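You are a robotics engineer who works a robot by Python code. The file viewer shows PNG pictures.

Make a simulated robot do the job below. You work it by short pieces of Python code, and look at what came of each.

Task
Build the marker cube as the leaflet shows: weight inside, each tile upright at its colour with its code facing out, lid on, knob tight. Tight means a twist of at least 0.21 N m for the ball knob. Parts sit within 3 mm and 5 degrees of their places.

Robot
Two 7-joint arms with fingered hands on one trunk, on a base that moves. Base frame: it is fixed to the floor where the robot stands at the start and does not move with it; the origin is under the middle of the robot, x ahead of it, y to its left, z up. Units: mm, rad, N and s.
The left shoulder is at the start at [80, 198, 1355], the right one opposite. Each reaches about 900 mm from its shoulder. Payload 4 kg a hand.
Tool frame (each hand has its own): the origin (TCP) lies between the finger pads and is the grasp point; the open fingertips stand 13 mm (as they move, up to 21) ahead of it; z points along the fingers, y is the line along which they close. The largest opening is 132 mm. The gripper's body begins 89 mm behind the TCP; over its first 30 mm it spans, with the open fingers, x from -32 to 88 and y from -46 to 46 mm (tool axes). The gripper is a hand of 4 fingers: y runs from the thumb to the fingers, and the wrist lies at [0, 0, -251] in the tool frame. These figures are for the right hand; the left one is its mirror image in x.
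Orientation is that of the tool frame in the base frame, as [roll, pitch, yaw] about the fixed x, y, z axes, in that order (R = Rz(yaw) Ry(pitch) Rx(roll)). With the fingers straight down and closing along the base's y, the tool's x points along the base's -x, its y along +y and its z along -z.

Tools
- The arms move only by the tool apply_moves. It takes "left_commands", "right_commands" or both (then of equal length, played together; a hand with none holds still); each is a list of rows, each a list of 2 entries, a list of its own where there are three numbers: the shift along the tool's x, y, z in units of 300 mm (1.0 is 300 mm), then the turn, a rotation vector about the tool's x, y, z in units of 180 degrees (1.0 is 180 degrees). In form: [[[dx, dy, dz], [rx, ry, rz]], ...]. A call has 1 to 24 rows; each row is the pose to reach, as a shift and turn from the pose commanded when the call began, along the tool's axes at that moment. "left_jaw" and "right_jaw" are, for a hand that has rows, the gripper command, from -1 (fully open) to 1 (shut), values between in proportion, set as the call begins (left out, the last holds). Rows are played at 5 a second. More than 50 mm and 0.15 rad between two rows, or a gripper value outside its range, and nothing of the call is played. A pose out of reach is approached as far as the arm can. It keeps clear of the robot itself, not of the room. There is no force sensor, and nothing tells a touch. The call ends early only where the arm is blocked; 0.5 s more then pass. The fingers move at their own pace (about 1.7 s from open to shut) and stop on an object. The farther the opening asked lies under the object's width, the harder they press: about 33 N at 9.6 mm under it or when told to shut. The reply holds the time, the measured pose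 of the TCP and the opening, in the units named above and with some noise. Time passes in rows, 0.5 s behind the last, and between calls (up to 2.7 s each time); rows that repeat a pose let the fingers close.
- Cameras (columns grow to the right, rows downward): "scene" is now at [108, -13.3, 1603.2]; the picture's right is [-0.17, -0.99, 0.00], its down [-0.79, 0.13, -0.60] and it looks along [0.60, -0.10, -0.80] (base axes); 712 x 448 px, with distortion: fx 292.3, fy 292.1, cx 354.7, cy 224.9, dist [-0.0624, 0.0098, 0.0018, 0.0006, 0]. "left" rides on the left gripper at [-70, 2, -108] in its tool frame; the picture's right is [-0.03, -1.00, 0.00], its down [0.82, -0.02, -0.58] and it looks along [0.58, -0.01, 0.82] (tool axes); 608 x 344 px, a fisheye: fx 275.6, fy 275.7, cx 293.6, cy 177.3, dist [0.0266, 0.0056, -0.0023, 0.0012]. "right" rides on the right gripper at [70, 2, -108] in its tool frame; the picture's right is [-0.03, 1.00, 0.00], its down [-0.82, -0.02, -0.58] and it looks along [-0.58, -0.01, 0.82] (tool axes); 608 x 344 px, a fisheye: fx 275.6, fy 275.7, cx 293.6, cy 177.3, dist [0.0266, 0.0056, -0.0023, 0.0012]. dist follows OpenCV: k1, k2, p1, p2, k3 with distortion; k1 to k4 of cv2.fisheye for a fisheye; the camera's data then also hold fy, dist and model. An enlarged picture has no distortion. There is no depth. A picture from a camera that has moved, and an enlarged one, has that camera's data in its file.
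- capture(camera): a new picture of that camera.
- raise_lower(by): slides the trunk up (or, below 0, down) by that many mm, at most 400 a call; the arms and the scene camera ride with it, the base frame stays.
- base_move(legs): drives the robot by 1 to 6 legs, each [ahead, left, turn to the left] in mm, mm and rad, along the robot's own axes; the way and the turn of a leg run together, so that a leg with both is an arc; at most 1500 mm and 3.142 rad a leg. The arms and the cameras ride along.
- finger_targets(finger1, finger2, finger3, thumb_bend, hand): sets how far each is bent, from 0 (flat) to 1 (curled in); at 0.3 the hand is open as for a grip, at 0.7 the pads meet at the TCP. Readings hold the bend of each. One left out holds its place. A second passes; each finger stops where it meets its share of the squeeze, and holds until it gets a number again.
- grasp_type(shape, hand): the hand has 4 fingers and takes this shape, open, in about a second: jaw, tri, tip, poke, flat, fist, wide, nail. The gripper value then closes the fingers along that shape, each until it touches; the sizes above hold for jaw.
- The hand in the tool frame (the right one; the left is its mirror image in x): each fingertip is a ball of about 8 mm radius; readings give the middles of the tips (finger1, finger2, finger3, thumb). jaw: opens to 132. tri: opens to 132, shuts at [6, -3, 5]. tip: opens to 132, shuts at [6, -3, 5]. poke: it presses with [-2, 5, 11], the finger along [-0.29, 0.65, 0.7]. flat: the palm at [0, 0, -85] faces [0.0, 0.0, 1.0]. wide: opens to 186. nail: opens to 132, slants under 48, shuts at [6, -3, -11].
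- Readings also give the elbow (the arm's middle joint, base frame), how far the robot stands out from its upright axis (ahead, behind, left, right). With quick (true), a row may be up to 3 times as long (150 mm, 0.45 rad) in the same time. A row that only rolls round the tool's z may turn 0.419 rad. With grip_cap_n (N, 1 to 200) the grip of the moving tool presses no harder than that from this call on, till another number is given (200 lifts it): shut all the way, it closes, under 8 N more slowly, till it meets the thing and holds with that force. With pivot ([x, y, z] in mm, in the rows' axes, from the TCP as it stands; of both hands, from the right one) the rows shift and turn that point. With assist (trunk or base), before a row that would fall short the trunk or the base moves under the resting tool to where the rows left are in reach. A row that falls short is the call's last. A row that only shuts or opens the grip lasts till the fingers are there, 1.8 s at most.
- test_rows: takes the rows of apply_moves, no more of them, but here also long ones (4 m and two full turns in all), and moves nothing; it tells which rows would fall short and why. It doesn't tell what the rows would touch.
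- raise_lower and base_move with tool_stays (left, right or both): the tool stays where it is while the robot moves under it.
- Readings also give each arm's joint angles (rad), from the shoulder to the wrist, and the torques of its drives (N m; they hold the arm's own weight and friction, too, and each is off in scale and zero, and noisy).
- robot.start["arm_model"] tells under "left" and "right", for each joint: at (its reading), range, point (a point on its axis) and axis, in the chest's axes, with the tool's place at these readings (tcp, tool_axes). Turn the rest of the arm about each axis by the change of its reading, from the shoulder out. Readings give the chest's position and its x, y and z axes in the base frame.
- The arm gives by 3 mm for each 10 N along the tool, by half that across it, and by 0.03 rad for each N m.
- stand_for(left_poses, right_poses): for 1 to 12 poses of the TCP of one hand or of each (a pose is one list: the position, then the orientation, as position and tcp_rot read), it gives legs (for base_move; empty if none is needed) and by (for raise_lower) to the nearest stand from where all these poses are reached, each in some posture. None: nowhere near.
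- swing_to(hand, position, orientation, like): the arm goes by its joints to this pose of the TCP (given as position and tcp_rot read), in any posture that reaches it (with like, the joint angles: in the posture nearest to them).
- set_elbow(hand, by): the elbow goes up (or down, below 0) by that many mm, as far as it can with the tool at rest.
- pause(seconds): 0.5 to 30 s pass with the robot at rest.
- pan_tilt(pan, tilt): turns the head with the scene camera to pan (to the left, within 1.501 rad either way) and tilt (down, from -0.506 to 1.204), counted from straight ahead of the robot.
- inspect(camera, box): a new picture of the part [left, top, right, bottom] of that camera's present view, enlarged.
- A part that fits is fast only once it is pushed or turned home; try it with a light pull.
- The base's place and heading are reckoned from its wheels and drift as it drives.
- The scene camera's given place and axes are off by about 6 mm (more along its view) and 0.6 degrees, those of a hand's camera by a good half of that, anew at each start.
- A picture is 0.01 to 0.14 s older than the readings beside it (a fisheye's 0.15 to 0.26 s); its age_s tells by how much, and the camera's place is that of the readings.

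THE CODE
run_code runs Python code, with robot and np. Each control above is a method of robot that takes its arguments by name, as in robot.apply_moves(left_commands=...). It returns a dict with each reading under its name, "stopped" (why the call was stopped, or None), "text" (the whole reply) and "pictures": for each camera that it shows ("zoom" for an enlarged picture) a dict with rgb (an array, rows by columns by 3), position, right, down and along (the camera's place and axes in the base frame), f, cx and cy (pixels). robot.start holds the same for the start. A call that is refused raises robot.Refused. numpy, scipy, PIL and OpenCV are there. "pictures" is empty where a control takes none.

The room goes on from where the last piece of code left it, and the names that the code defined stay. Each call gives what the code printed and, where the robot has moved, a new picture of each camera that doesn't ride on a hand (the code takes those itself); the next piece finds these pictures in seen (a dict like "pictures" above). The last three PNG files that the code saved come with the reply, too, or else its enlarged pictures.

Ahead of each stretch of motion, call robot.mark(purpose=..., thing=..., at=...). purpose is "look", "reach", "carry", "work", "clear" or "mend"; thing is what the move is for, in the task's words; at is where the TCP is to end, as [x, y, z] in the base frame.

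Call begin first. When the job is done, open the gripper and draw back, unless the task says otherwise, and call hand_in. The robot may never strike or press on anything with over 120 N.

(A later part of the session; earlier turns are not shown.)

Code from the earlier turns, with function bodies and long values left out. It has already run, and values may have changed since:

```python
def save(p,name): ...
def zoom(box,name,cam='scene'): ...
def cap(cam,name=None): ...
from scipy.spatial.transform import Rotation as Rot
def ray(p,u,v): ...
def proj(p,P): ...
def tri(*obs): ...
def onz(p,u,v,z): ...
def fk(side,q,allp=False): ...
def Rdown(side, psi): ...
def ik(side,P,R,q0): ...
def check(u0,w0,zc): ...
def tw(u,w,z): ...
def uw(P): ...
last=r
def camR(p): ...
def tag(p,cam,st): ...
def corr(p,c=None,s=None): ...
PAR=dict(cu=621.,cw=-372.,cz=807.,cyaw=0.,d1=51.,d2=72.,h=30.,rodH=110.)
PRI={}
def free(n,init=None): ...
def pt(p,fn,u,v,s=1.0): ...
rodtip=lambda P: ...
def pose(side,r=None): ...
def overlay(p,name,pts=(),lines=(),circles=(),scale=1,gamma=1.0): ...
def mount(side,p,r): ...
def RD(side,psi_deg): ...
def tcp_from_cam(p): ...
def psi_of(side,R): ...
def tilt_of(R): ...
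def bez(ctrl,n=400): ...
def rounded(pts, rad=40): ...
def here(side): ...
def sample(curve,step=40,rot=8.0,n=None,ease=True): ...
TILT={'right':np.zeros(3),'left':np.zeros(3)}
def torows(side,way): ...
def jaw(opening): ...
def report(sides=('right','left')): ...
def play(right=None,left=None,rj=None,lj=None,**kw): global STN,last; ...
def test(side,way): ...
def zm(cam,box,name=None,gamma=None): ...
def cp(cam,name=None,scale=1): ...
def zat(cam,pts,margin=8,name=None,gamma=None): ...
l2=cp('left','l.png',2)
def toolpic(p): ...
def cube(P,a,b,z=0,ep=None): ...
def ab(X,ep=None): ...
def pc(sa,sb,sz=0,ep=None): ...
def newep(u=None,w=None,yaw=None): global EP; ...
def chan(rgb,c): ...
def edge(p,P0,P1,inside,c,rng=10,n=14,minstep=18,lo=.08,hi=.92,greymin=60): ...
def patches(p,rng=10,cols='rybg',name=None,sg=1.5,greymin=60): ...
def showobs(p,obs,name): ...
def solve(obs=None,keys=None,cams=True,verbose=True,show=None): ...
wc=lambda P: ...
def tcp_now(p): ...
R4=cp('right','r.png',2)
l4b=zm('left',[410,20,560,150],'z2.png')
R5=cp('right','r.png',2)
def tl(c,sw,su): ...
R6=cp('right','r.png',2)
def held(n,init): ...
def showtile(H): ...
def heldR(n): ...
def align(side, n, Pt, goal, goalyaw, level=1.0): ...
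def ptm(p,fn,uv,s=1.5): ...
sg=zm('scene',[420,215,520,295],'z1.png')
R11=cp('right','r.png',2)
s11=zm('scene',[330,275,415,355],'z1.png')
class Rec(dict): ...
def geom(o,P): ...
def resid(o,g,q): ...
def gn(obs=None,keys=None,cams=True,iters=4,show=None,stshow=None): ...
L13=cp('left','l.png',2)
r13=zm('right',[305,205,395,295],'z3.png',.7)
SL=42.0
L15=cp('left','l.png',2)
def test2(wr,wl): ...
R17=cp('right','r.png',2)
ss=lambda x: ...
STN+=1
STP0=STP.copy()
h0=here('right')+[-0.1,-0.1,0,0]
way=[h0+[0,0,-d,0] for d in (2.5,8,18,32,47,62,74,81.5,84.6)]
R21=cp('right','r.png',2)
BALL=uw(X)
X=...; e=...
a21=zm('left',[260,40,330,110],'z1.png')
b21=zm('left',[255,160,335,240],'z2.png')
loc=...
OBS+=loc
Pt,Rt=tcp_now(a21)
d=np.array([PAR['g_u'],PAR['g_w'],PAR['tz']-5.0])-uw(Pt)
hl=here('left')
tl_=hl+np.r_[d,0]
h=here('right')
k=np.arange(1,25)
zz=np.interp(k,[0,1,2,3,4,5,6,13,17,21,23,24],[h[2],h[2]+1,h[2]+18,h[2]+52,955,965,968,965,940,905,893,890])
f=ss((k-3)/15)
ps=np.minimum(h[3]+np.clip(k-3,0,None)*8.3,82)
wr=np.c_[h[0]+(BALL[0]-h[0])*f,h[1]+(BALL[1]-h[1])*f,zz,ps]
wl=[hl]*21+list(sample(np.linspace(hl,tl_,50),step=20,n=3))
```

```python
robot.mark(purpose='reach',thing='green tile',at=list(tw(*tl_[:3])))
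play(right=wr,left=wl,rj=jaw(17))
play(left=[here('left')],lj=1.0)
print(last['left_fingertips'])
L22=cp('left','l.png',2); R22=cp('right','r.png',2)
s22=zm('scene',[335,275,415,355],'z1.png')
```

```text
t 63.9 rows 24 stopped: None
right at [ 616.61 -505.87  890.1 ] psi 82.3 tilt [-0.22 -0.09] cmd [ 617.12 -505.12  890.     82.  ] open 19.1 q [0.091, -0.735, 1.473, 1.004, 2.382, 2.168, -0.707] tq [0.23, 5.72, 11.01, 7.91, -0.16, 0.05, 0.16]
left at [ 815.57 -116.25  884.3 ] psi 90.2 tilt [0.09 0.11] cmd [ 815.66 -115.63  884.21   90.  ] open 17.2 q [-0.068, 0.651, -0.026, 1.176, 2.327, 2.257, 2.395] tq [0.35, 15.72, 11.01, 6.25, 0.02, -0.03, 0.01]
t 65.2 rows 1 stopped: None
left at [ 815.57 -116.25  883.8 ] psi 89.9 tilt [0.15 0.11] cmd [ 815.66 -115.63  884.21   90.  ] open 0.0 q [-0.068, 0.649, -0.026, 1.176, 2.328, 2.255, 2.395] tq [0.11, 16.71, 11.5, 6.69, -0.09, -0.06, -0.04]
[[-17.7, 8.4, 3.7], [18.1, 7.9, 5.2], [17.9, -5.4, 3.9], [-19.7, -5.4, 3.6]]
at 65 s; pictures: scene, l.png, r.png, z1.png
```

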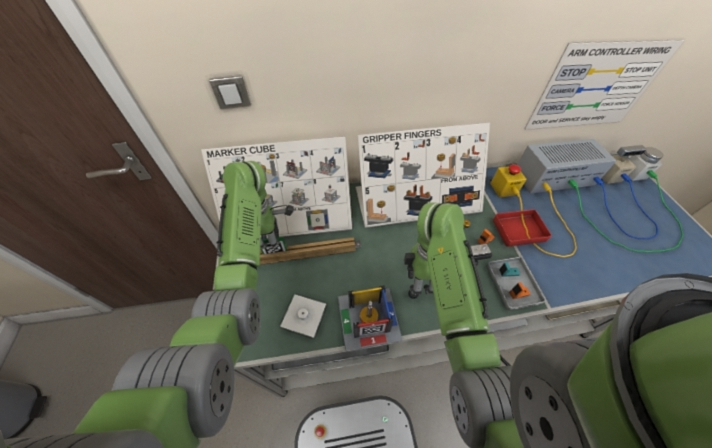

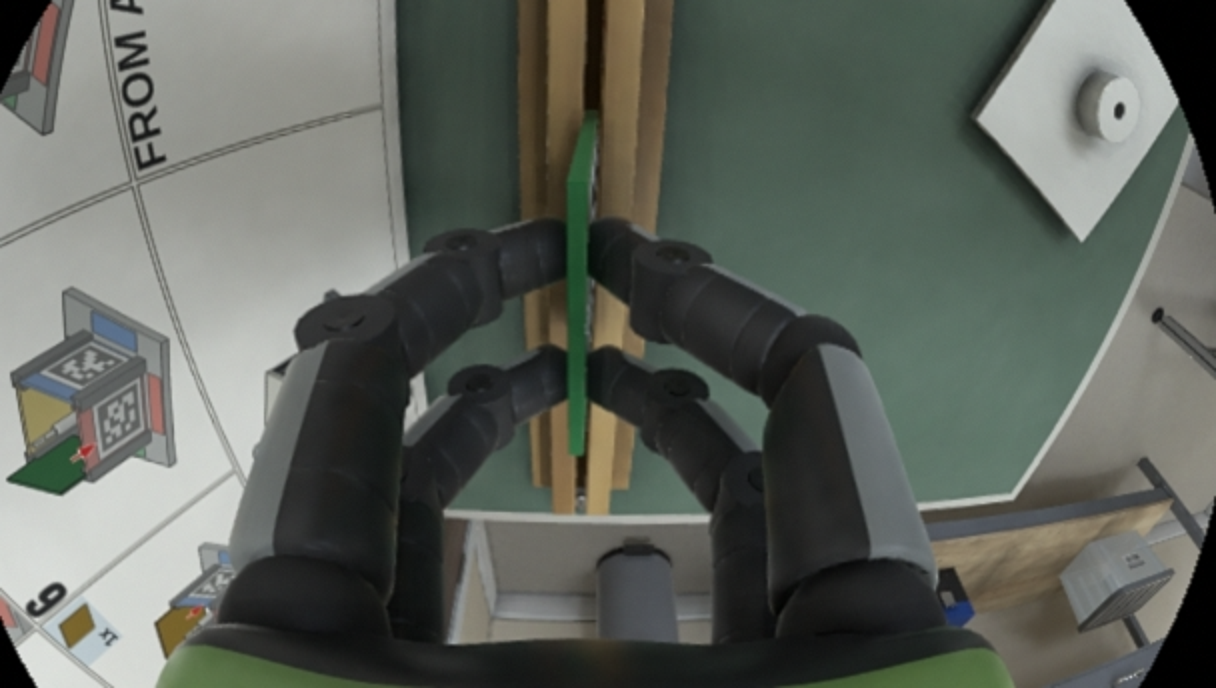

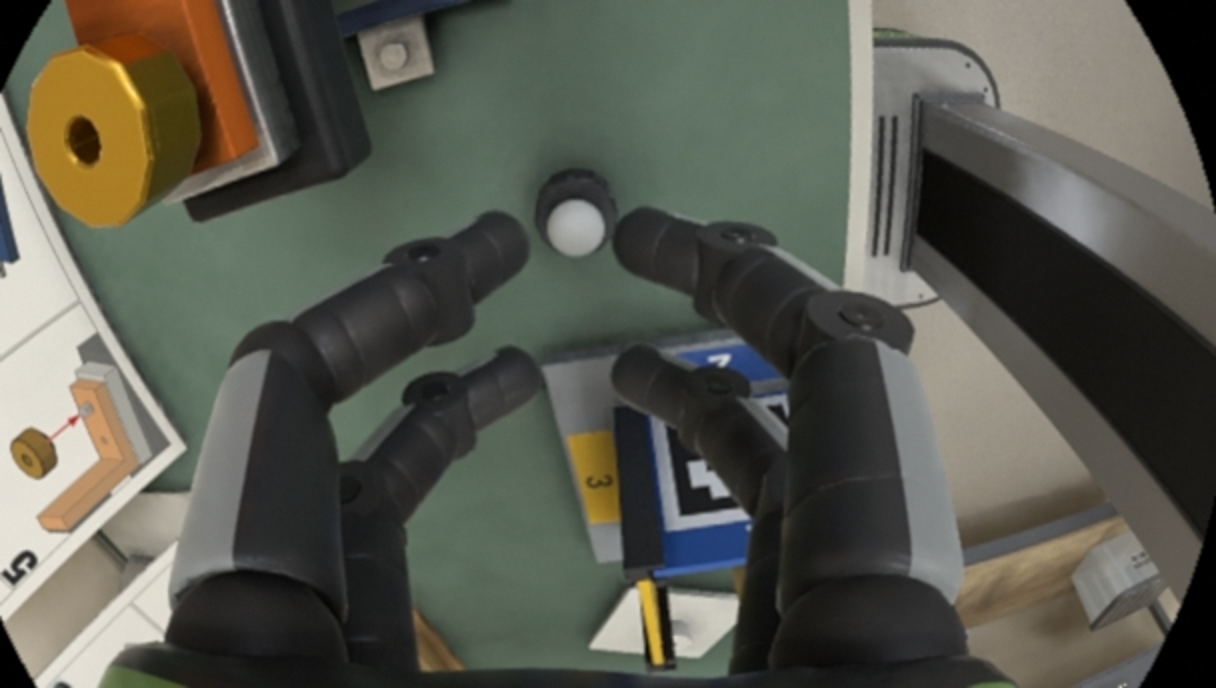

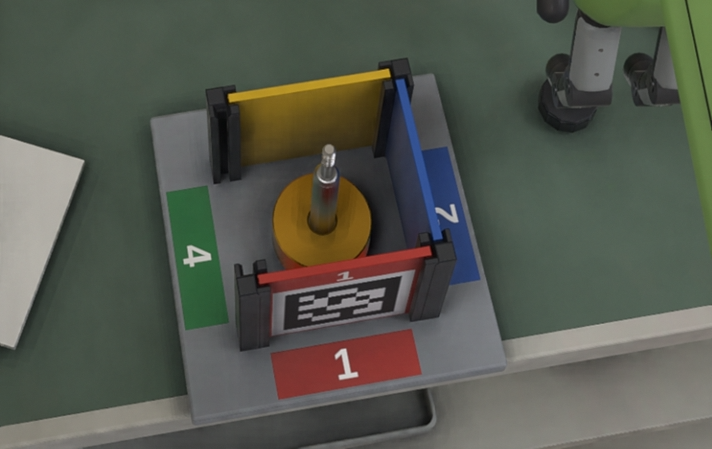

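```python
e22=zm('right',[295,265,385,344],'z1.png',.6); s22b=zm('scene',[352,283,392,308],'z2.png',.6); s22c=zm('scene',[352,312,398,341],'z3.png',.6)
h=here('left')
tgt=np.r_[uw(cube(PAR,0,SL,PAR['postH']+9+77))+[1,0,0],np.degrees(PAR['cyaw2'])]; print(tgt)
way=sample(rounded([h,(h[0],h[1],925,90),(h[0],h[1],1000,88),(tgt[0],tgt[1],1000,tgt[3]),tgt],[1,60,22]),step=38); way=np.vstack([way[:-1],tgt+[0,0,2,0],tgt]); print(way); test('left',way)
```

```text
[ 569.92 -322.89  981.88    0.08]
[[ 815.66 -115.63  905.08   90.  ]
 [ 815.66 -115.63  943.02   89.52]
 [ 812.24 -118.52  980.18   87.31]
 [ 791.6  -135.92  997.15   79.47]
 [ 769.49 -154.57 1000.     71.48]
 [ 747.16 -173.41 1000.     63.49]
 [ 724.83 -192.24 1000.     55.51]
 [ 702.51 -211.07 1000.     47.52]
 [ 680.18 -229.9  1000.     39.53]
 [ 657.85 -248.73 1000.     31.54]
 [ 635.53 -267.56 1000.     23.55]
 [ 613.2  -286.39 1000.     15.56]
 [ 590.87 -305.22 1000.      7.58]
 [ 573.07 -320.24  994.17    1.21]
 [ 569.92 -322.89  983.88    0.08]
 [ 569.92 -322.89  981.88    0.08]]
every row is in reach
left fingertips at the last pose, as now bent (base frame): [[624.0, -153.0, 978.0], [658.0, -143.0, 977.0], [654.0, -130.0, 978.0], [619.0, -141.0, 978.0]]
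at 65 s; pictures: scene, z1.png, z2.png, z3.png
```

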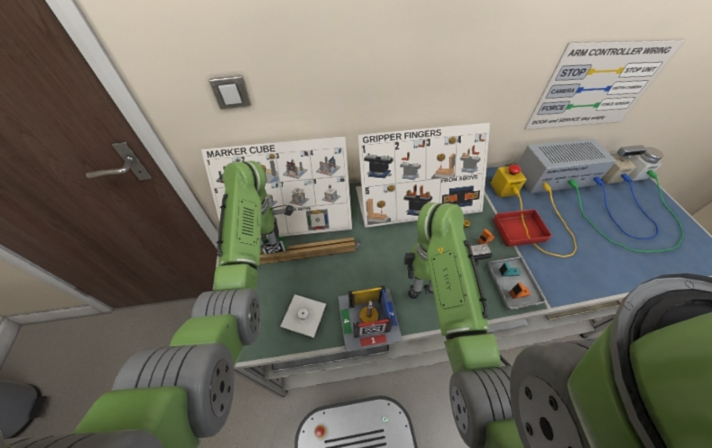

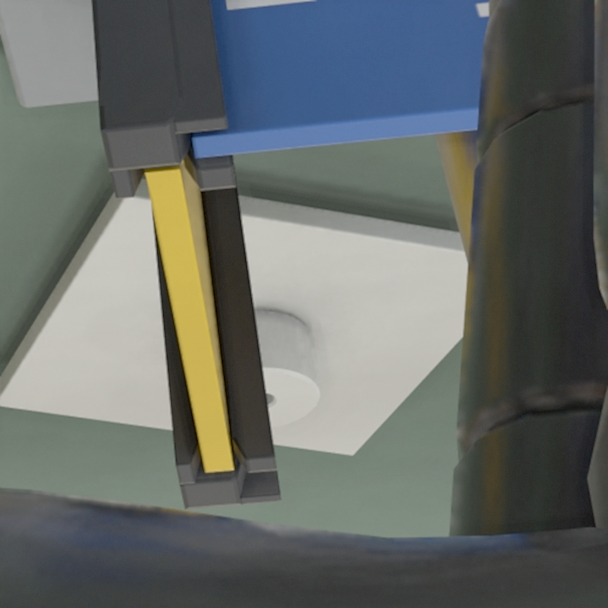

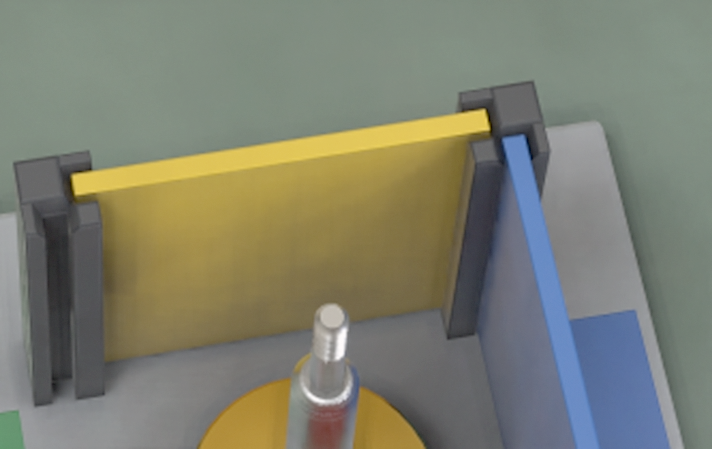

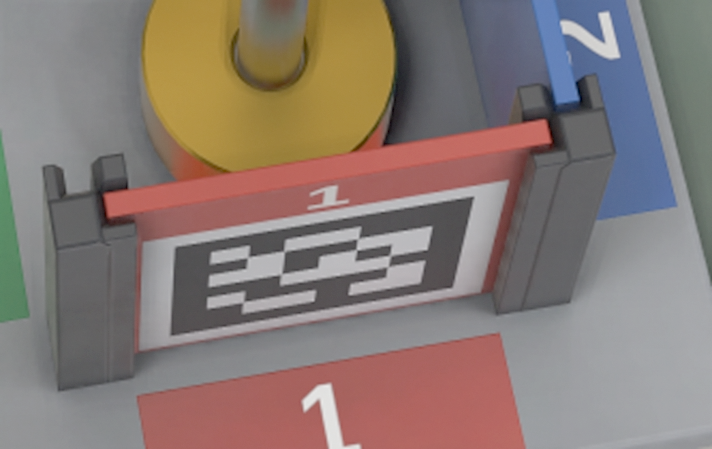

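```python
robot.mark(purpose='carry',thing='green tile',at=list(cube(PAR,0,SL,77)))
play(left=way)
print(last['left_fingertips'])
L23=cp('left','l.png',2)
b23=zm('left',[258,26,328,100],'z1.png',.6); c23=zm('left',[245,135,340,235],'z2.png',.6)
p23=zm('left',[160,0,335,130])
```

```text
t 69.8 rows 16 stopped: None
left at [ 568.7  -323.21  981.1 ] psi 0.4 tilt [ 0.35 -0.2 ] cmd [ 569.92 -322.89  981.88    0.08] open 0.0 q [-0.7, -0.426, 1.34, 1.134, 1.908, 2.793, 1.038] tq [0.13, 7.74, 12.32, 6.04, -0.07, 0.01, -0.06]
[[-17.7, 8.4, 3.7], [18.4, 7.7, 3.9], [17.9, -5.4, 3.9], [-18.9, -3.4, 4.5]]
at 70 s; pictures: scene, l.png, z1.png, z2.png
```

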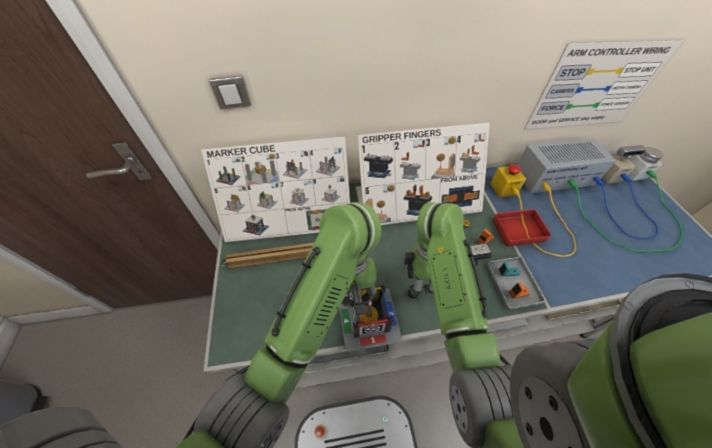

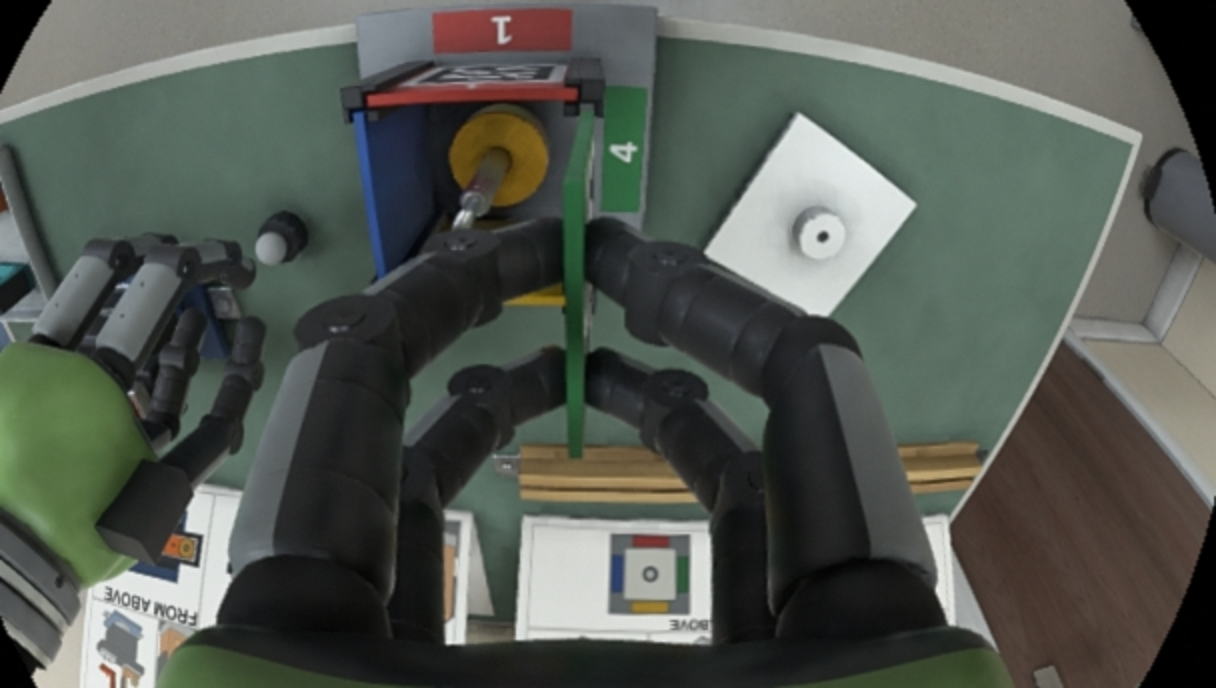

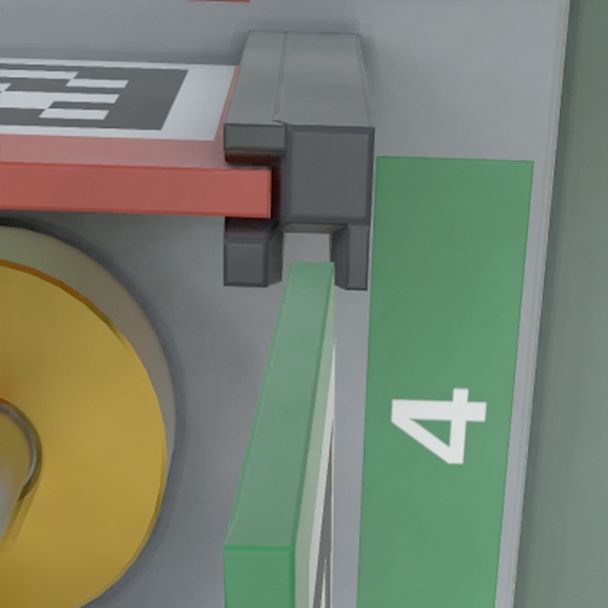

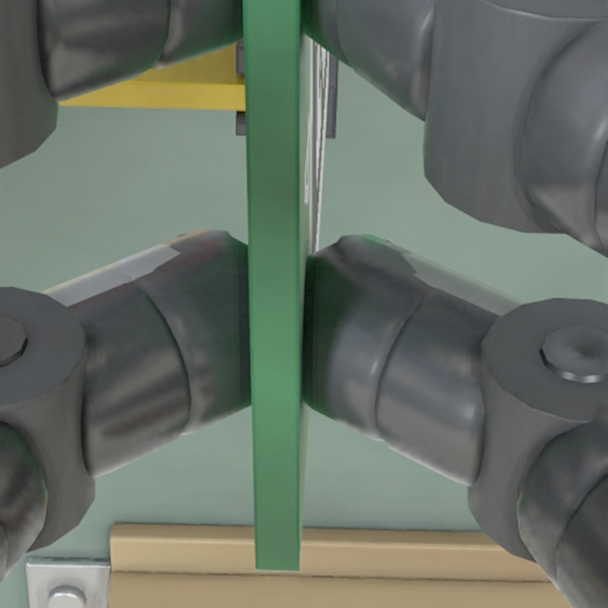

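```python
H7=held('h7',(569,-323,905,np.pi/2,0,0))
loc=[ptm(p,H7(*a),uv) for p,a,uv in ((b23,(-1,1,0),(290,263)),(b23,(1,1,0),(334,263)),(b23,(-1,1,1),(224,546)),(b23,(1,1,1),(296,547)),(c23,(-1,-1,1),(256,569)),(c23,(1,-1,1),(300,570)))]
loc+=[ptm(p,pc(a,b,'postH'),uv,2) for p,a,b,uv in ((b23,'-po','po',(374,127)),(b23,'-po','pi',(224,124)),(b23,'-pi','po',(368,290)),(b23,'-pi','pi',(224,285)),(c23,'po','pi',(236,135)),(c23,'po','po',(336,138)))]
loc+=patches(p23,12,cols='rg',name='z1.png')
STP=np.array([1.5,1.5,1.5,3,3,6.]); gn(loc,H7.keys,cams=False); STP=STP0; showtile(H7)
Pt,Rt=tcp_now(b23); print('tcp',ab(Pt),psi_of('left',Rt),tilt_of(Rt))
```

```text
h7_u=568.93(0.15), h7_w=-321.59(0.15), h7_z=905.48(0.36), h7_yaw=1.5975(0.0019), h7_lean=-2.06(0.10), h7_roll=-0.54(0.09)
('left', 28) rms 0.14 max 0.54 [-1.2   1.97  0.19  0.63  1.14 -1.33]
bottom - [37.98 44.25 94.27]
bottom + [-37.97  42.36  93.55]
top - [ 37.28  41.27 176.51]
top + [-38.67  39.38 175.79]
tcp [ -0.33  42.64 171.02] 0.2302036175363549 [ 0.27 -0.18]
at 70 s; pictures: z1.png
```

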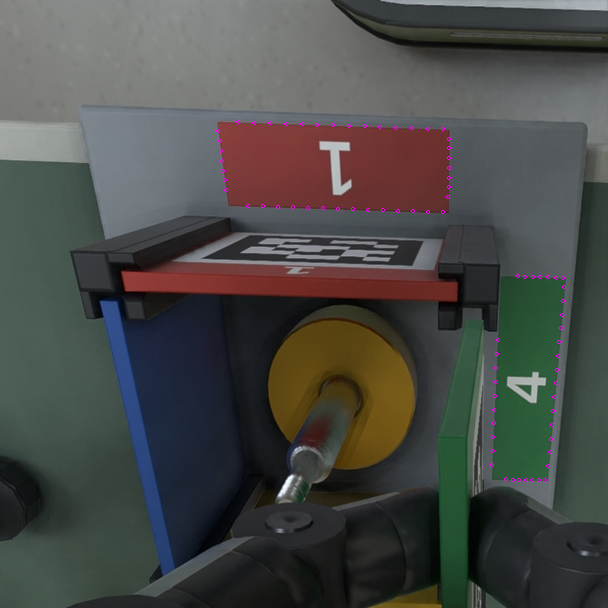

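```python
PAR['h7_roll']=-0.35
tgt=align('left','h7',Pt,cube(PAR,0,SL,PAR['postH']+0.5),PAR['cyaw2']+np.pi/2); print(here('left'),tgt,np.degrees(TILT['left']))
robot.mark(purpose='carry',thing='green tile',at=list(cube(PAR,0,SL,77)))
play(left=[tgt+[0,0,5,0],tgt+[0,0,1,0],tgt])
b24=zm('left',[258,26,328,100],'z1.png',.6); c24=zm('left',[245,135,340,235],'z2.png',.6)
p24=zm('left',[160,0,335,130])
```

```text
[ 569.92 -322.89  981.88    0.08] [ 570.37 -321.41  972.77   -1.37] [-2.07 -0.3  -0.01]
t 70.7 rows 3 stopped: None
left at [ 569.76 -321.13  973.3 ] psi -1.1 tilt [-0.15 -2.04] cmd [ 570.37 -321.41  972.77   -1.37] open 0.0 q [-0.674, -0.433, 1.285, 1.187, 2.018, 2.71, 1.077] tq [0.03, 7.26, 12.31, 6.29, -0.11, 0.12, -0.14]
at 71 s; pictures: scene, z1.png, z2.png
```

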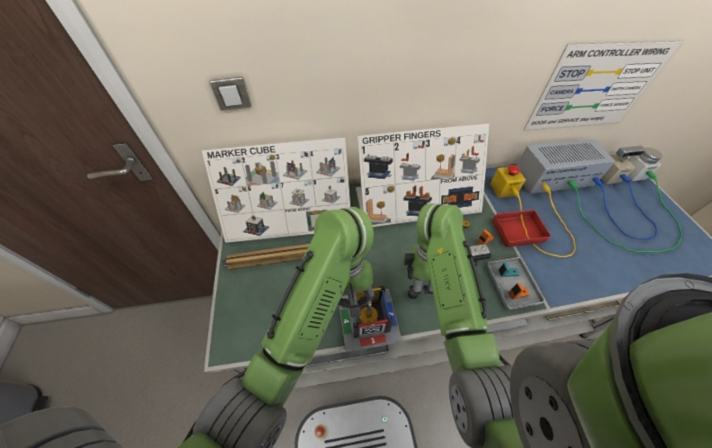

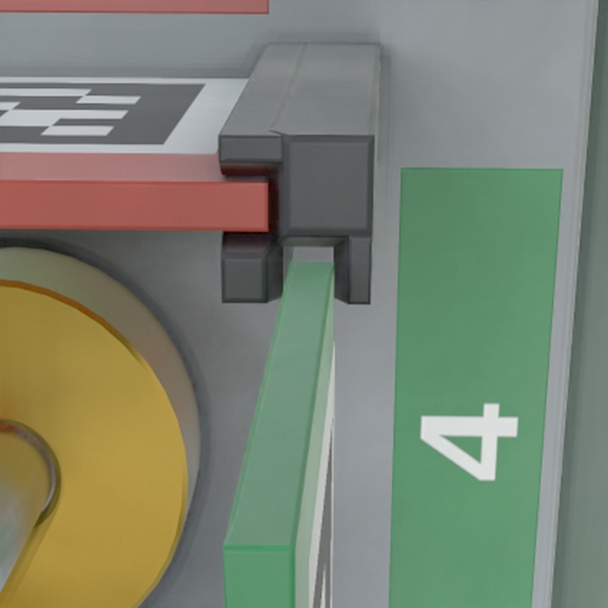

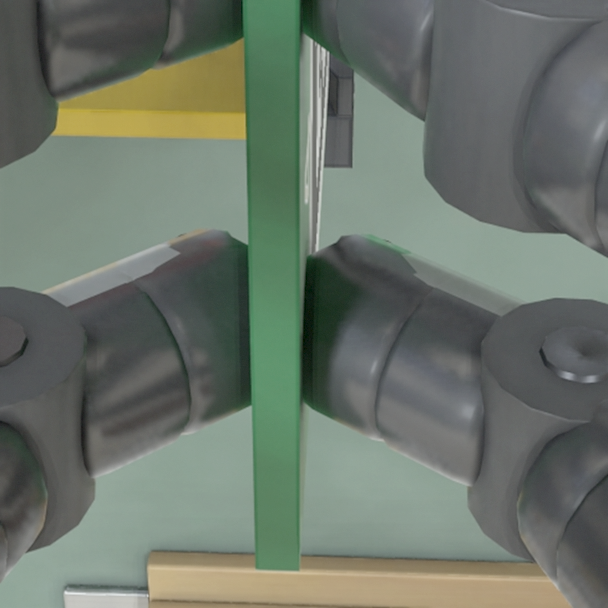

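```python
H8=held('h8',(569,-323,896,np.pi/2,0,0))
loc=[ptm(p,H8(*a),uv) for p,a,uv in ((b24,(-1,1,0),(290,263)),(b24,(1,1,0),(334,263)),(b24,(-1,1,1),(224,546)),(b24,(1,1,1),(296,547)),(c24,(-1,-1,1),(256,569)),(c24,(1,-1,1),(300,570)))]
loc+=[ptm(p,pc(a,b,'postH'),uv,2) for p,a,b,uv in ((b24,'-po','po',(374,137)),(b24,'-po','pi',(218,136)),(b24,'-pi','po',(370,304)),(b24,'-pi','pi',(222,302)),(c24,'po','po',(352,167)))]
loc+=patches(p24,12,cols='rg')
STP=np.array([1.5,1.5,1.5,3,3,6.]); gn(loc,H8.keys,cams=False); STP=STP0; showtile(H8)
off=ab(H8(0,0,0)(PAR))-[0,SL,0]; print(off)
```

```text
h8_u=569.05(0.14), h8_w=-322.44(0.15), h8_z=898.03(0.38), h8_yaw=1.5719(0.0020), h8_lean=-0.08(0.10), h8_roll=-0.12(0.09)
('left', 29) rms 0.10 max 0.35 [-0.7   1.21  0.87  0.18 -0.55 -1.53]
bottom - [38.12 42.45 86.54]
bottom + [-37.85  42.46  86.38]
top - [ 37.94  42.32 168.84]
top + [-38.03  42.34 168.67]
[ 0.13  0.46 86.46]
at 71 s; pictures: none, as the robot has not moved
```

```python
h0=here('left')+[-0.1,-0.4,0,0]
way=[h0+[0,0,-d,0] for d in (3,9,19,33,48,63,75,82.5,85.5)]
robot.mark(purpose='carry',thing='green tile',at=list(tw(*way[-1][:3])))
play(left=way)
L25=cp('left','l.png',2); b25=zm('left',[250,50,335,120],'z1.png',.6); d25=zm('left',[385,75,520,220],'z2.png')
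```

```text
t 72.7 rows 9 stopped: None
left at [ 569.63 -322.24  887.9 ] psi -1.2 tilt [ 0.01 -2.15] cmd [ 570.27 -321.81  887.27   -1.37] open 0.0 q [-0.675, -0.312, 0.885, 1.335, 2.258, 2.407, 1.318] tq [0.3, 6.75, 8.54, 4.67, 0.18, -0.06, -0.04]
at 73 s; pictures: scene, l.png, z1.png, z2.png
```

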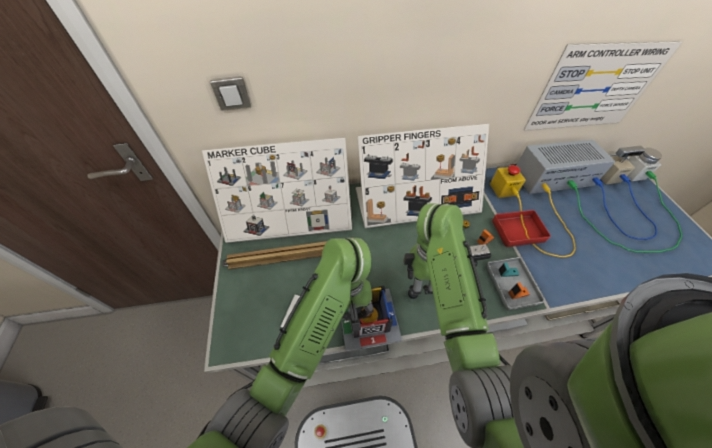

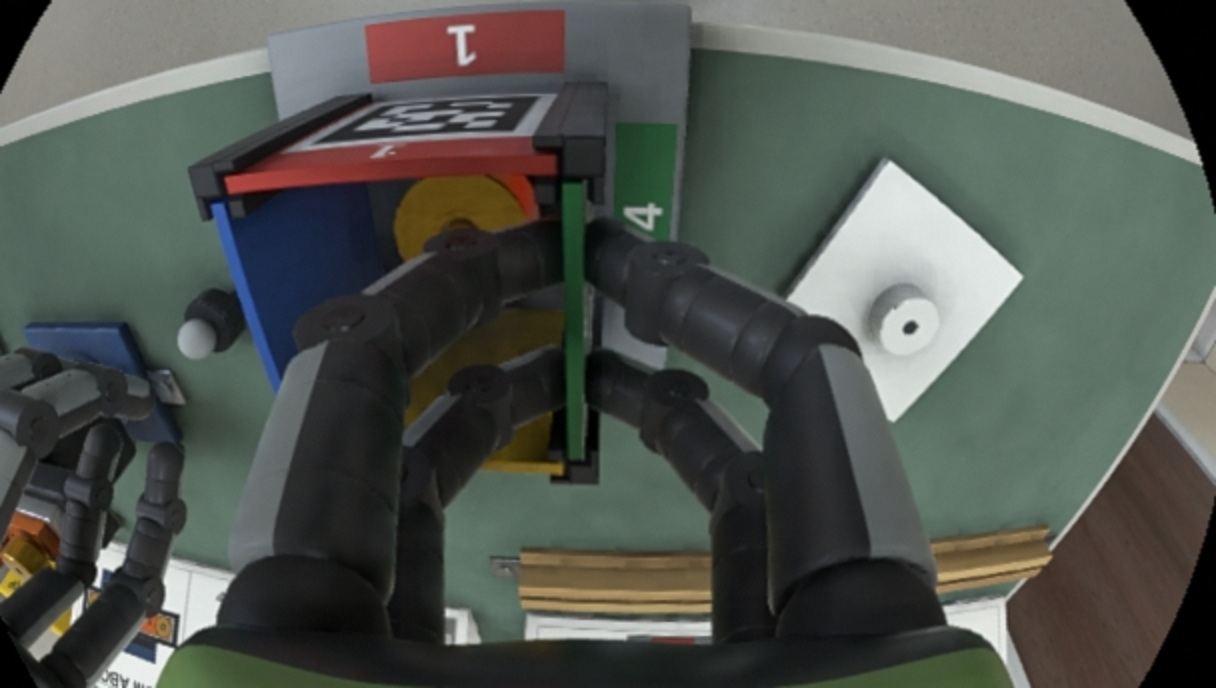

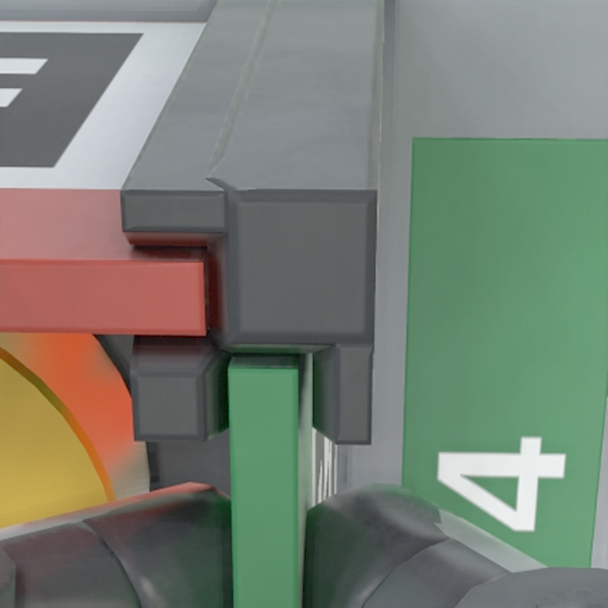

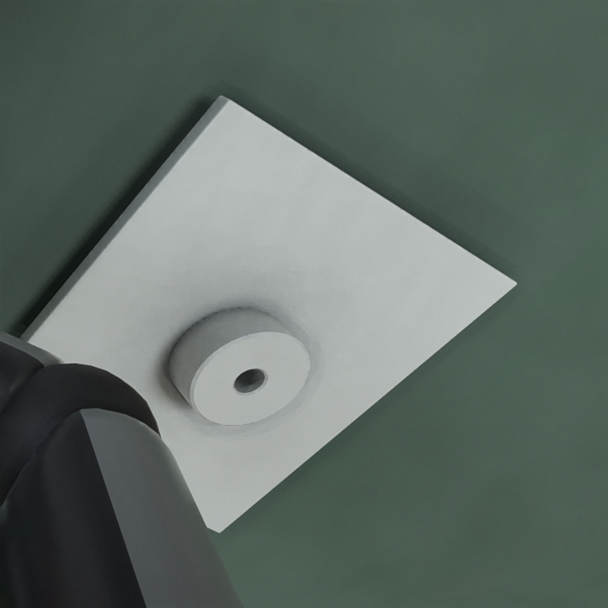

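```python
PAR.update(LS=49.,bH=14.,bR=14.,LT=4.)
def lidm(n,init):
    for k,v in zip(('u','w','z','yaw'),init): PAR[n+'_'+k]=float(v)
    PAR[n+'_lean']=0.; PAR[n+'_roll']=0.
    def f(sx,sy,dz=0):
        def g(P):
            R=Rot.from_euler('ZYX',[P[n+'_yaw'],np.radians(P[n+'_lean']),np.radians(P[n+'_roll'])]).as_matrix()
            z={'b':P['bH'],'t':-P['LT']}.get(dz,dz)
            return tw(*(np.array([P[n+'_u'],P[n+'_w'],P[n+'_z']])+R@[sx*P['LS'],sy*P['LS'],z]))
        return g
    f.keys=[n+'_'+k for k in ('u','w','z','yaw','lean','roll')]
    return f
D1=lidm('ld',(605,-189,806,np.radians(-26.3))); PRI['ld_lean']=(0,.01); PRI['ld_roll']=(0,.01); PRI['LT']=(4,1)
h2=lambda u,v:(u/2-.25,v/2-.25)
lo=[ptm(d25,D1(-1,-1),(229,99),2),ptm(d25,D1(-1,-1,'t'),(221,96),2),ptm(d25,D1(-1,1),(517,283),2),ptm(d25,D1(1,1),(220,533),2),ptm(d25,D1(0,0,'b'),(251,381),1.5),
 ptm(r13,D1(0,0,'b'),(135,446),1.5),ptm(r13,D1(1,-1),(70,281),2),ptm(r13,D1(-1,1),(186,519),2),ptm(l2,D1(0,0,'b'),h2(694,69),.7),ptm(l2,D1(-1,-1),h2(715,176),.8),ptm(l2,D1(-1,1),h2(572,97),.8),
 ptm(L13,D1(-1,1),h2(1016,222),.8),ptm(L13,D1(1,1),h2(929,328),.8),ptm(L13,D1(0,0,'b'),h2(944,250),.7),ptm(L23,D1(0,0,'b'),h2(823,236),.7),ptm(L23,D1(-1,1),h2(916,204),.8),ptm(R4,D1(0,0,'b'),h2(921,244),.7),ptm(R5,D1(0,0,'b'),h2(1052,375),.7),ptm(R6,D1(0,0,'b'),h2(1010,261),.7),
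 ('circ',d25,lambda P:(D1(0,0,'b')(P),P['bR']),np.array([(190,398),(311,364),(272,331),(225,426.)]),2),('circ',r13,lambda P:(D1(0,0,'b')(P),P['bR']),np.array([(91,445),(178,441),(135,420),(133,472.)]),2)]
p25=zm('left',[170,0,350,130]); lo+=patches(p25,14,cols='rg')
OBS+=lo+loc
gn(stshow=[STN],show=['cz','cu2','cw2','cyaw2','LS','bH','bR','LT']+D1.keys)
```

```text
cz=811.60(0.94), cu2=569.09(0.23), cw2=-365.18(0.22), cyaw2=0.0015(0.0011), LS=47.68(0.18), bH=14.01(0.37), bR=14.04(0.20), LT=3.97(0.71), ld_u=604.87(0.30), ld_w=-190.61(0.35), ld_z=810.24(1.04), ld_yaw=-0.4606(0.0032), ld_lean=-0.00(0.01), ld_roll=0.00(0.01)
left [ 0.71 -0.16 -3.24 -2.8   0.23  1.44] +- [0.25 0.56 0.79 0.68 0.87 0.98]
right [2.95 1.54 1.5  0.89 0.84 3.99] +- [0.29 0.56 0.78 0.69 0.82 0.96]
scene [-3.74  4.45  1.17 -8.38 -6.1   1.6 ] +- [1.2  1.24 0.98 1.36 1.46 1.19]
('left', 30) rms 0.18 max 0.77 [-1.17  0.88  0.23 -0.08  0.64  0.34]
at 73 s; pictures: 217_zoom.png
```

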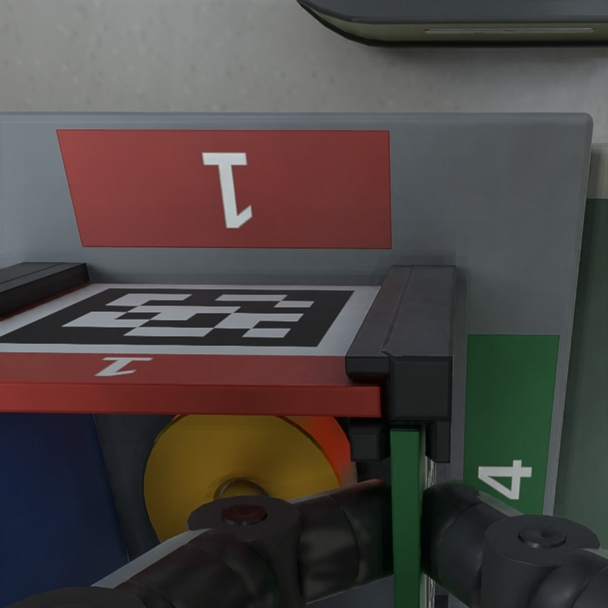

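```python
h=here('left'); TILT['left']=np.zeros(3)
psl=np.degrees(PAR['ld_yaw']); tgt=np.array([PAR['ld_u']+.7,PAR['ld_w'],853,psl])
way=[h,h+[0,0,1.5,0]]+list(sample(rounded([h+[0,0,1.5,0],(h[0],h[1],950,-1),(tgt[0],tgt[1],940,psl+2),tgt],[28,55]),step=34)); way=np.vstack([way[:-1],tgt+[0,0,2.5,0],tgt]); print(way); test('left',way)
robot.mark(purpose='reach',thing='lid',at=list(tw(PAR['ld_u'],PAR['ld_w'],824)))
play(left=way,lj=jaw(19))
L26=cp('left','l.png',2); a26=zm('left',[185,30,400,245],'z1.png'); s26=zm('scene',[335,275,415,355],'z2.png')
```

```text
[[ 570.27 -321.81  887.27   -1.37]
 [ 570.27 -321.81  888.77   -1.37]
 [ 570.27 -321.81  906.91   -1.26]
 [ 571.35 -317.78  939.15   -1.78]
 [ 579.17 -288.73  947.48   -6.9 ]
 [ 587.71 -256.96  945.06  -12.56]
 [ 596.19 -225.47  940.69  -18.22]
 [ 603.07 -199.9   922.12  -23.16]
 [ 605.52 -190.78  890.93  -25.49]
 [ 605.57 -190.61  864.55  -26.12]
 [ 605.57 -190.61  855.5   -26.39]
 [ 605.57 -190.61  853.    -26.39]]
every row is in reach
left fingertips at the last pose, as now bent (base frame): [[615.0, -9.0, 849.0], [650.0, -14.0, 849.0], [653.0, -2.0, 849.0], [616.0, 3.0, 849.0]]
t 75.5 rows 12 stopped: None
left at [ 604.5  -188.48  852.4 ] psi -26.6 tilt [ 0.09 -0.08] cmd [ 605.57 -190.61  853.    -26.39] open 19.7 q [-0.323, -0.469, 0.962, 1.295, 2.342, 2.238, 0.627] tq [-0.12, 5.42, 10.17, 6.5, -0.02, -0.09, -0.01]
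at 76 s; pictures: scene, l.png, z1.png, z2.png
```

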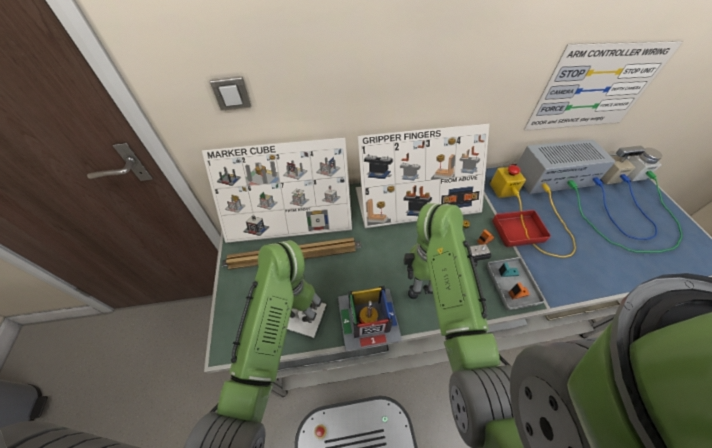

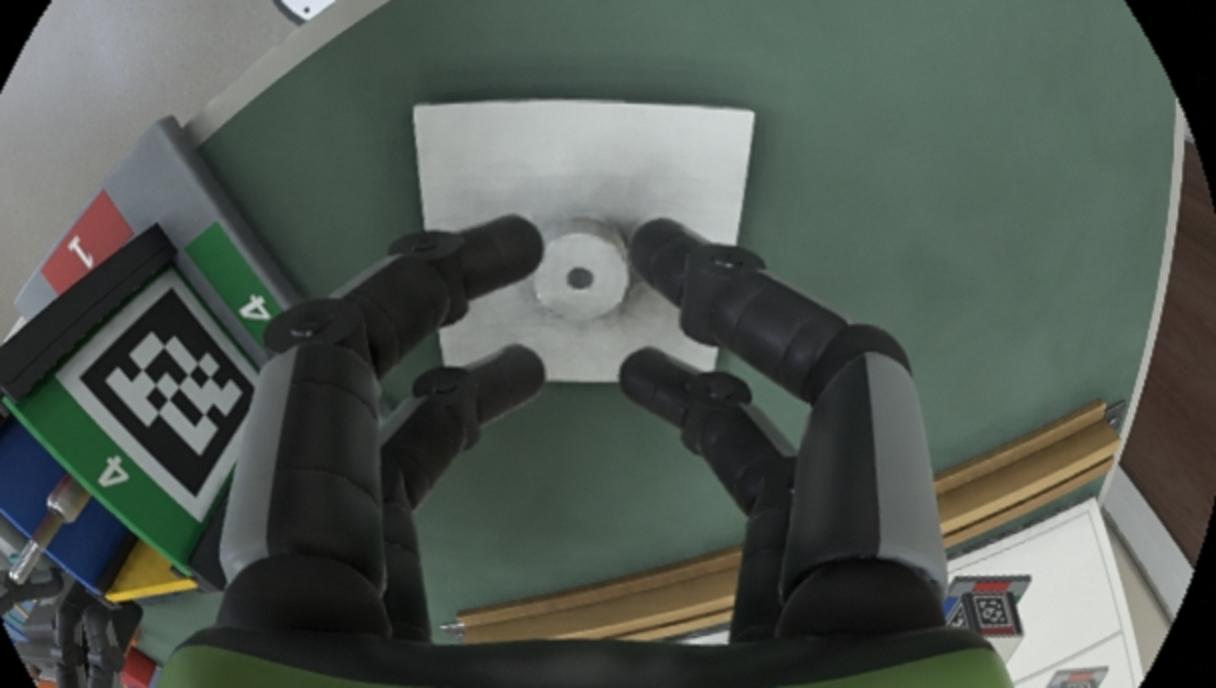

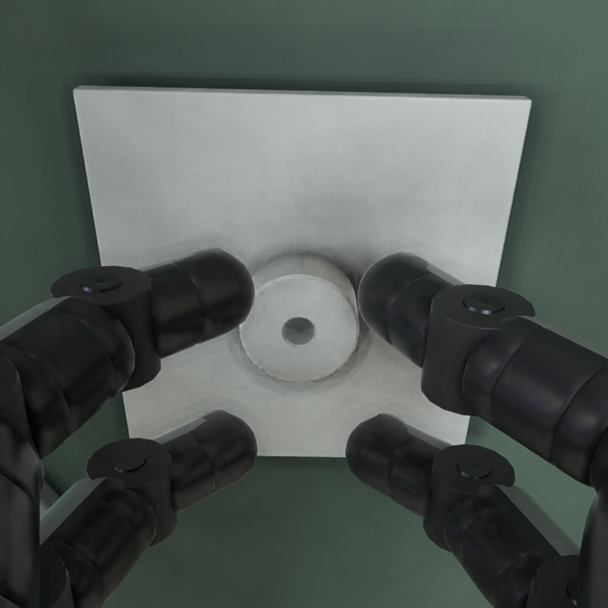

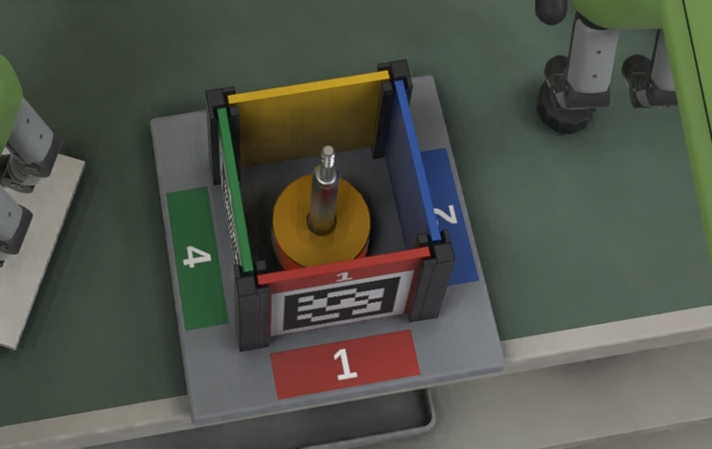

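```python
lo=[ptm(a26,D1(-1,-1),(73,91),1.5),ptm(a26,D1(-1,1),(532,100),1.5),ptm(a26,D1(0,0,'b'),(298,331),1),('circ',a26,lambda P:(D1(0,0,'b')(P),P['bR']),np.array([(359,328),(299,381),(299,274.)]),1.5),('ln',a26,(D1(1,-1),D1(1,1)),np.array([(270,456),(330,457.)]),1.5)]
g26=zm('left',[15,85,150,200]); lo+=patches(g26,14,cols='rg',name='z1.png')+patches(s26,6,cols='rg')
OBS+=lo
gn(stshow=[STN],show=['cz','cu2','cw2','cyaw2','LS','bH','bR','LT']+D1.keys)
Pt,Rt=tcp_now(a26); print(uw(Pt),psi_of('left',Rt),tilt_of(Rt))
d=np.array([PAR['ld_u'],PAR['ld_w'],PAR['ld_z']+13.8])-uw(Pt); print(d)
```

```text
cz=811.63(0.94), cu2=569.12(0.23), cw2=-365.21(0.21), cyaw2=0.0012(0.0011), LS=47.69(0.14), bH=13.76(0.31), bR=13.98(0.15), LT=3.97(0.70), ld_u=604.93(0.28), ld_w=-190.69(0.27), ld_z=810.46(1.00), ld_yaw=-0.4597(0.0026), ld_lean=-0.00(0.01), ld_roll=0.00(0.01)
left [ 0.77 -0.2  -3.37 -2.75 -0.11  1.69] +- [0.24 0.56 0.79 0.68 0.84 0.95]
right [2.96 1.53 1.48 0.9  0.68 4.17] +- [0.29 0.56 0.78 0.69 0.81 0.95]
scene [-3.82  4.46  1.2  -8.36 -5.89  1.84] +- [1.19 1.23 0.97 1.35 1.45 1.17]
('left', 31) rms 0.24 max 0.94 [-0.99  0.39  0.34 -0.25  0.54 -0.53]
('scene', 31) rms 0.07 max 0.18 [-0.1  -0.02 -0.05 -0.03  0.19 -0.07]
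[ 604.55 -189.12  853.6 ] -26.57027672636995 [-0.06 -0.16]
[  0.38  -1.57 -29.33]
at 76 s; pictures: z1.png
```

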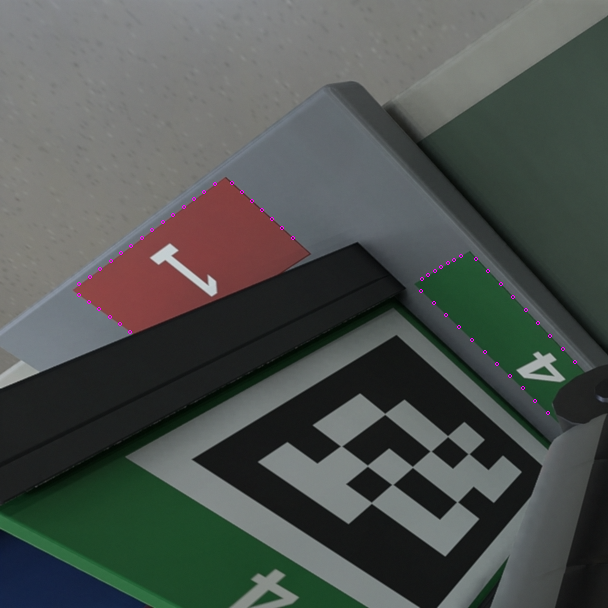

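```python
tgt=here('left')+np.r_[d,0.15]
robot.mark(purpose='reach',thing='lid',at=list(tw(*tgt[:3])))
play(left=sample(np.linspace(here('left'),tgt,50),step=20),lj=jaw(26))
play(left=[here('left')],lj=1.0,grip_cap_n=20)
print(last['left_fingertips'])
a27=zm('left',[170,30,415,260],'z1.png'); b27=zm('left',[245,105,340,195],'z2.png')
```

```text
t 76.6 rows 3 stopped: None
left at [ 605.75 -191.9   824.1 ] psi -26.5 tilt [0.19 0.  ] cmd [ 605.95 -192.18  823.67  -26.24] open 26.1 q [-0.33, -0.429, 0.873, 1.281, 2.405, 2.135, 0.698] tq [0.19, 5.51, 8.49, 5.06, 0.12, -0.06, -0.08]
t 77.7 rows 1 stopped: None
left at [ 605.86 -190.88  825.4 ] psi -26.4 tilt [0.14 0.03] cmd [ 605.95 -192.18  823.67  -26.24] open 6.9 q [-0.33, -0.429, 0.874, 1.281, 2.403, 2.135, 0.698] tq [-0.88, 5.04, 8.94, 4.66, 0.29, 0.33, -0.09]
[[-18.3, 10.4, 4.8], [17.7, 11.3, 5.0], [17.8, -11.5, 4.3], [-19.4, -10.9, 5.0]]
at 78 s; pictures: scene, z1.png, z2.png
```

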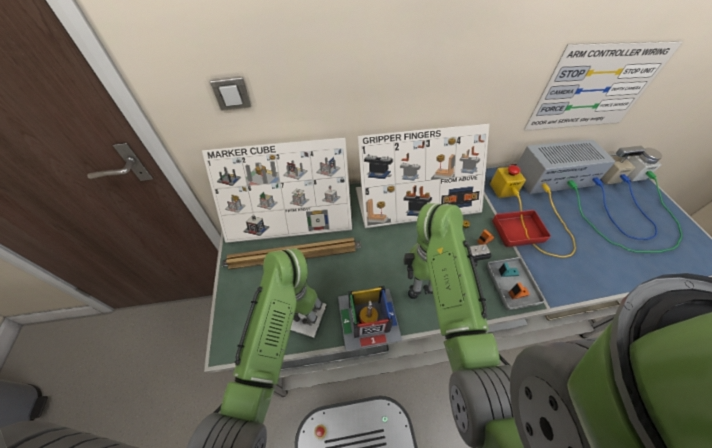

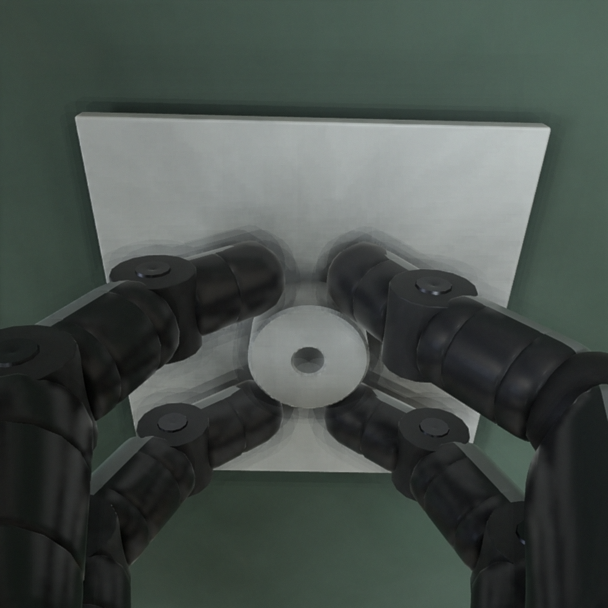

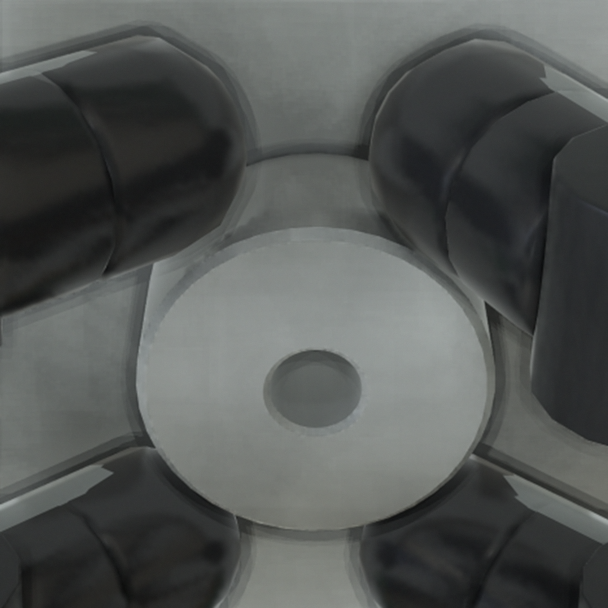

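```python
h=here('left')
tgt=np.r_[uw(cube(PAR,0,0,PAR['rodH']+6+24))+[1,0,0],0.1]; print(tgt)
way=sample(rounded([h,(h[0],h[1],968,h[3]+6),(tgt[0],tgt[1],966,0.1),tgt],[55,14]),step=34); way=np.vstack([h+[0,0,8,0],way[:-1],tgt+[0,0,1.5,0],tgt]); print(way); test('left',way)
robot.mark(purpose='carry',thing='lid',at=list(cube(PAR,0,0,102)))
play(left=way)
print(last['left_fingertips'])
a28=zm('left',[170,30,415,260],'z1.png'); R28=cp('right','r.png',2); s28=zm('scene',[335,275,415,355],'z2.png')
```

```text
[ 570.12 -365.21  952.24    0.1 ]
[[ 605.95 -192.18  831.67  -26.24]
 [ 605.95 -192.18  841.17  -25.51]
 [ 605.95 -192.18  872.99  -24.19]
 [ 605.95 -192.18  904.8   -22.87]
 [ 605.3  -195.32  936.31  -21.19]
 [ 601.38 -214.21  960.6   -17.95]
 [ 595.15 -244.33  967.38  -14.11]
 [ 588.7  -275.48  967.04  -10.45]
 [ 582.25 -306.64  966.68   -6.78]
 [ 575.8  -337.8   966.32   -3.12]
 [ 570.82 -361.84  962.53   -0.3 ]
 [ 570.12 -365.21  953.74    0.1 ]
 [ 570.12 -365.21  952.24    0.1 ]]
every row is in reach
left fingertips at the last pose, as now bent (base frame): [[637.0, -197.0, 947.0], [672.0, -186.0, 947.0], [665.0, -165.0, 947.0], [630.0, -176.0, 947.0]]
t 80.7 rows 13 stopped: None
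left at [ 569.93 -365.12  952.3 ] psi 0.4 tilt [0.17 0.04] cmd [ 570.12 -365.21  952.24    0.1 ] open 0.0 q [-0.78, -0.185, 0.988, 1.236, 1.93, 2.768, 1.141] tq [0.49, 9.35, 11.85, 6.33, -0.14, 0.09, -0.11]
[[-18.1, 4.0, 5.5], [18.3, 5.2, 4.5], [17.9, -5.2, 5.9], [-18.4, -5.9, 5.2]]
at 81 s; pictures: scene, z1.png, r.png, z2.png
```

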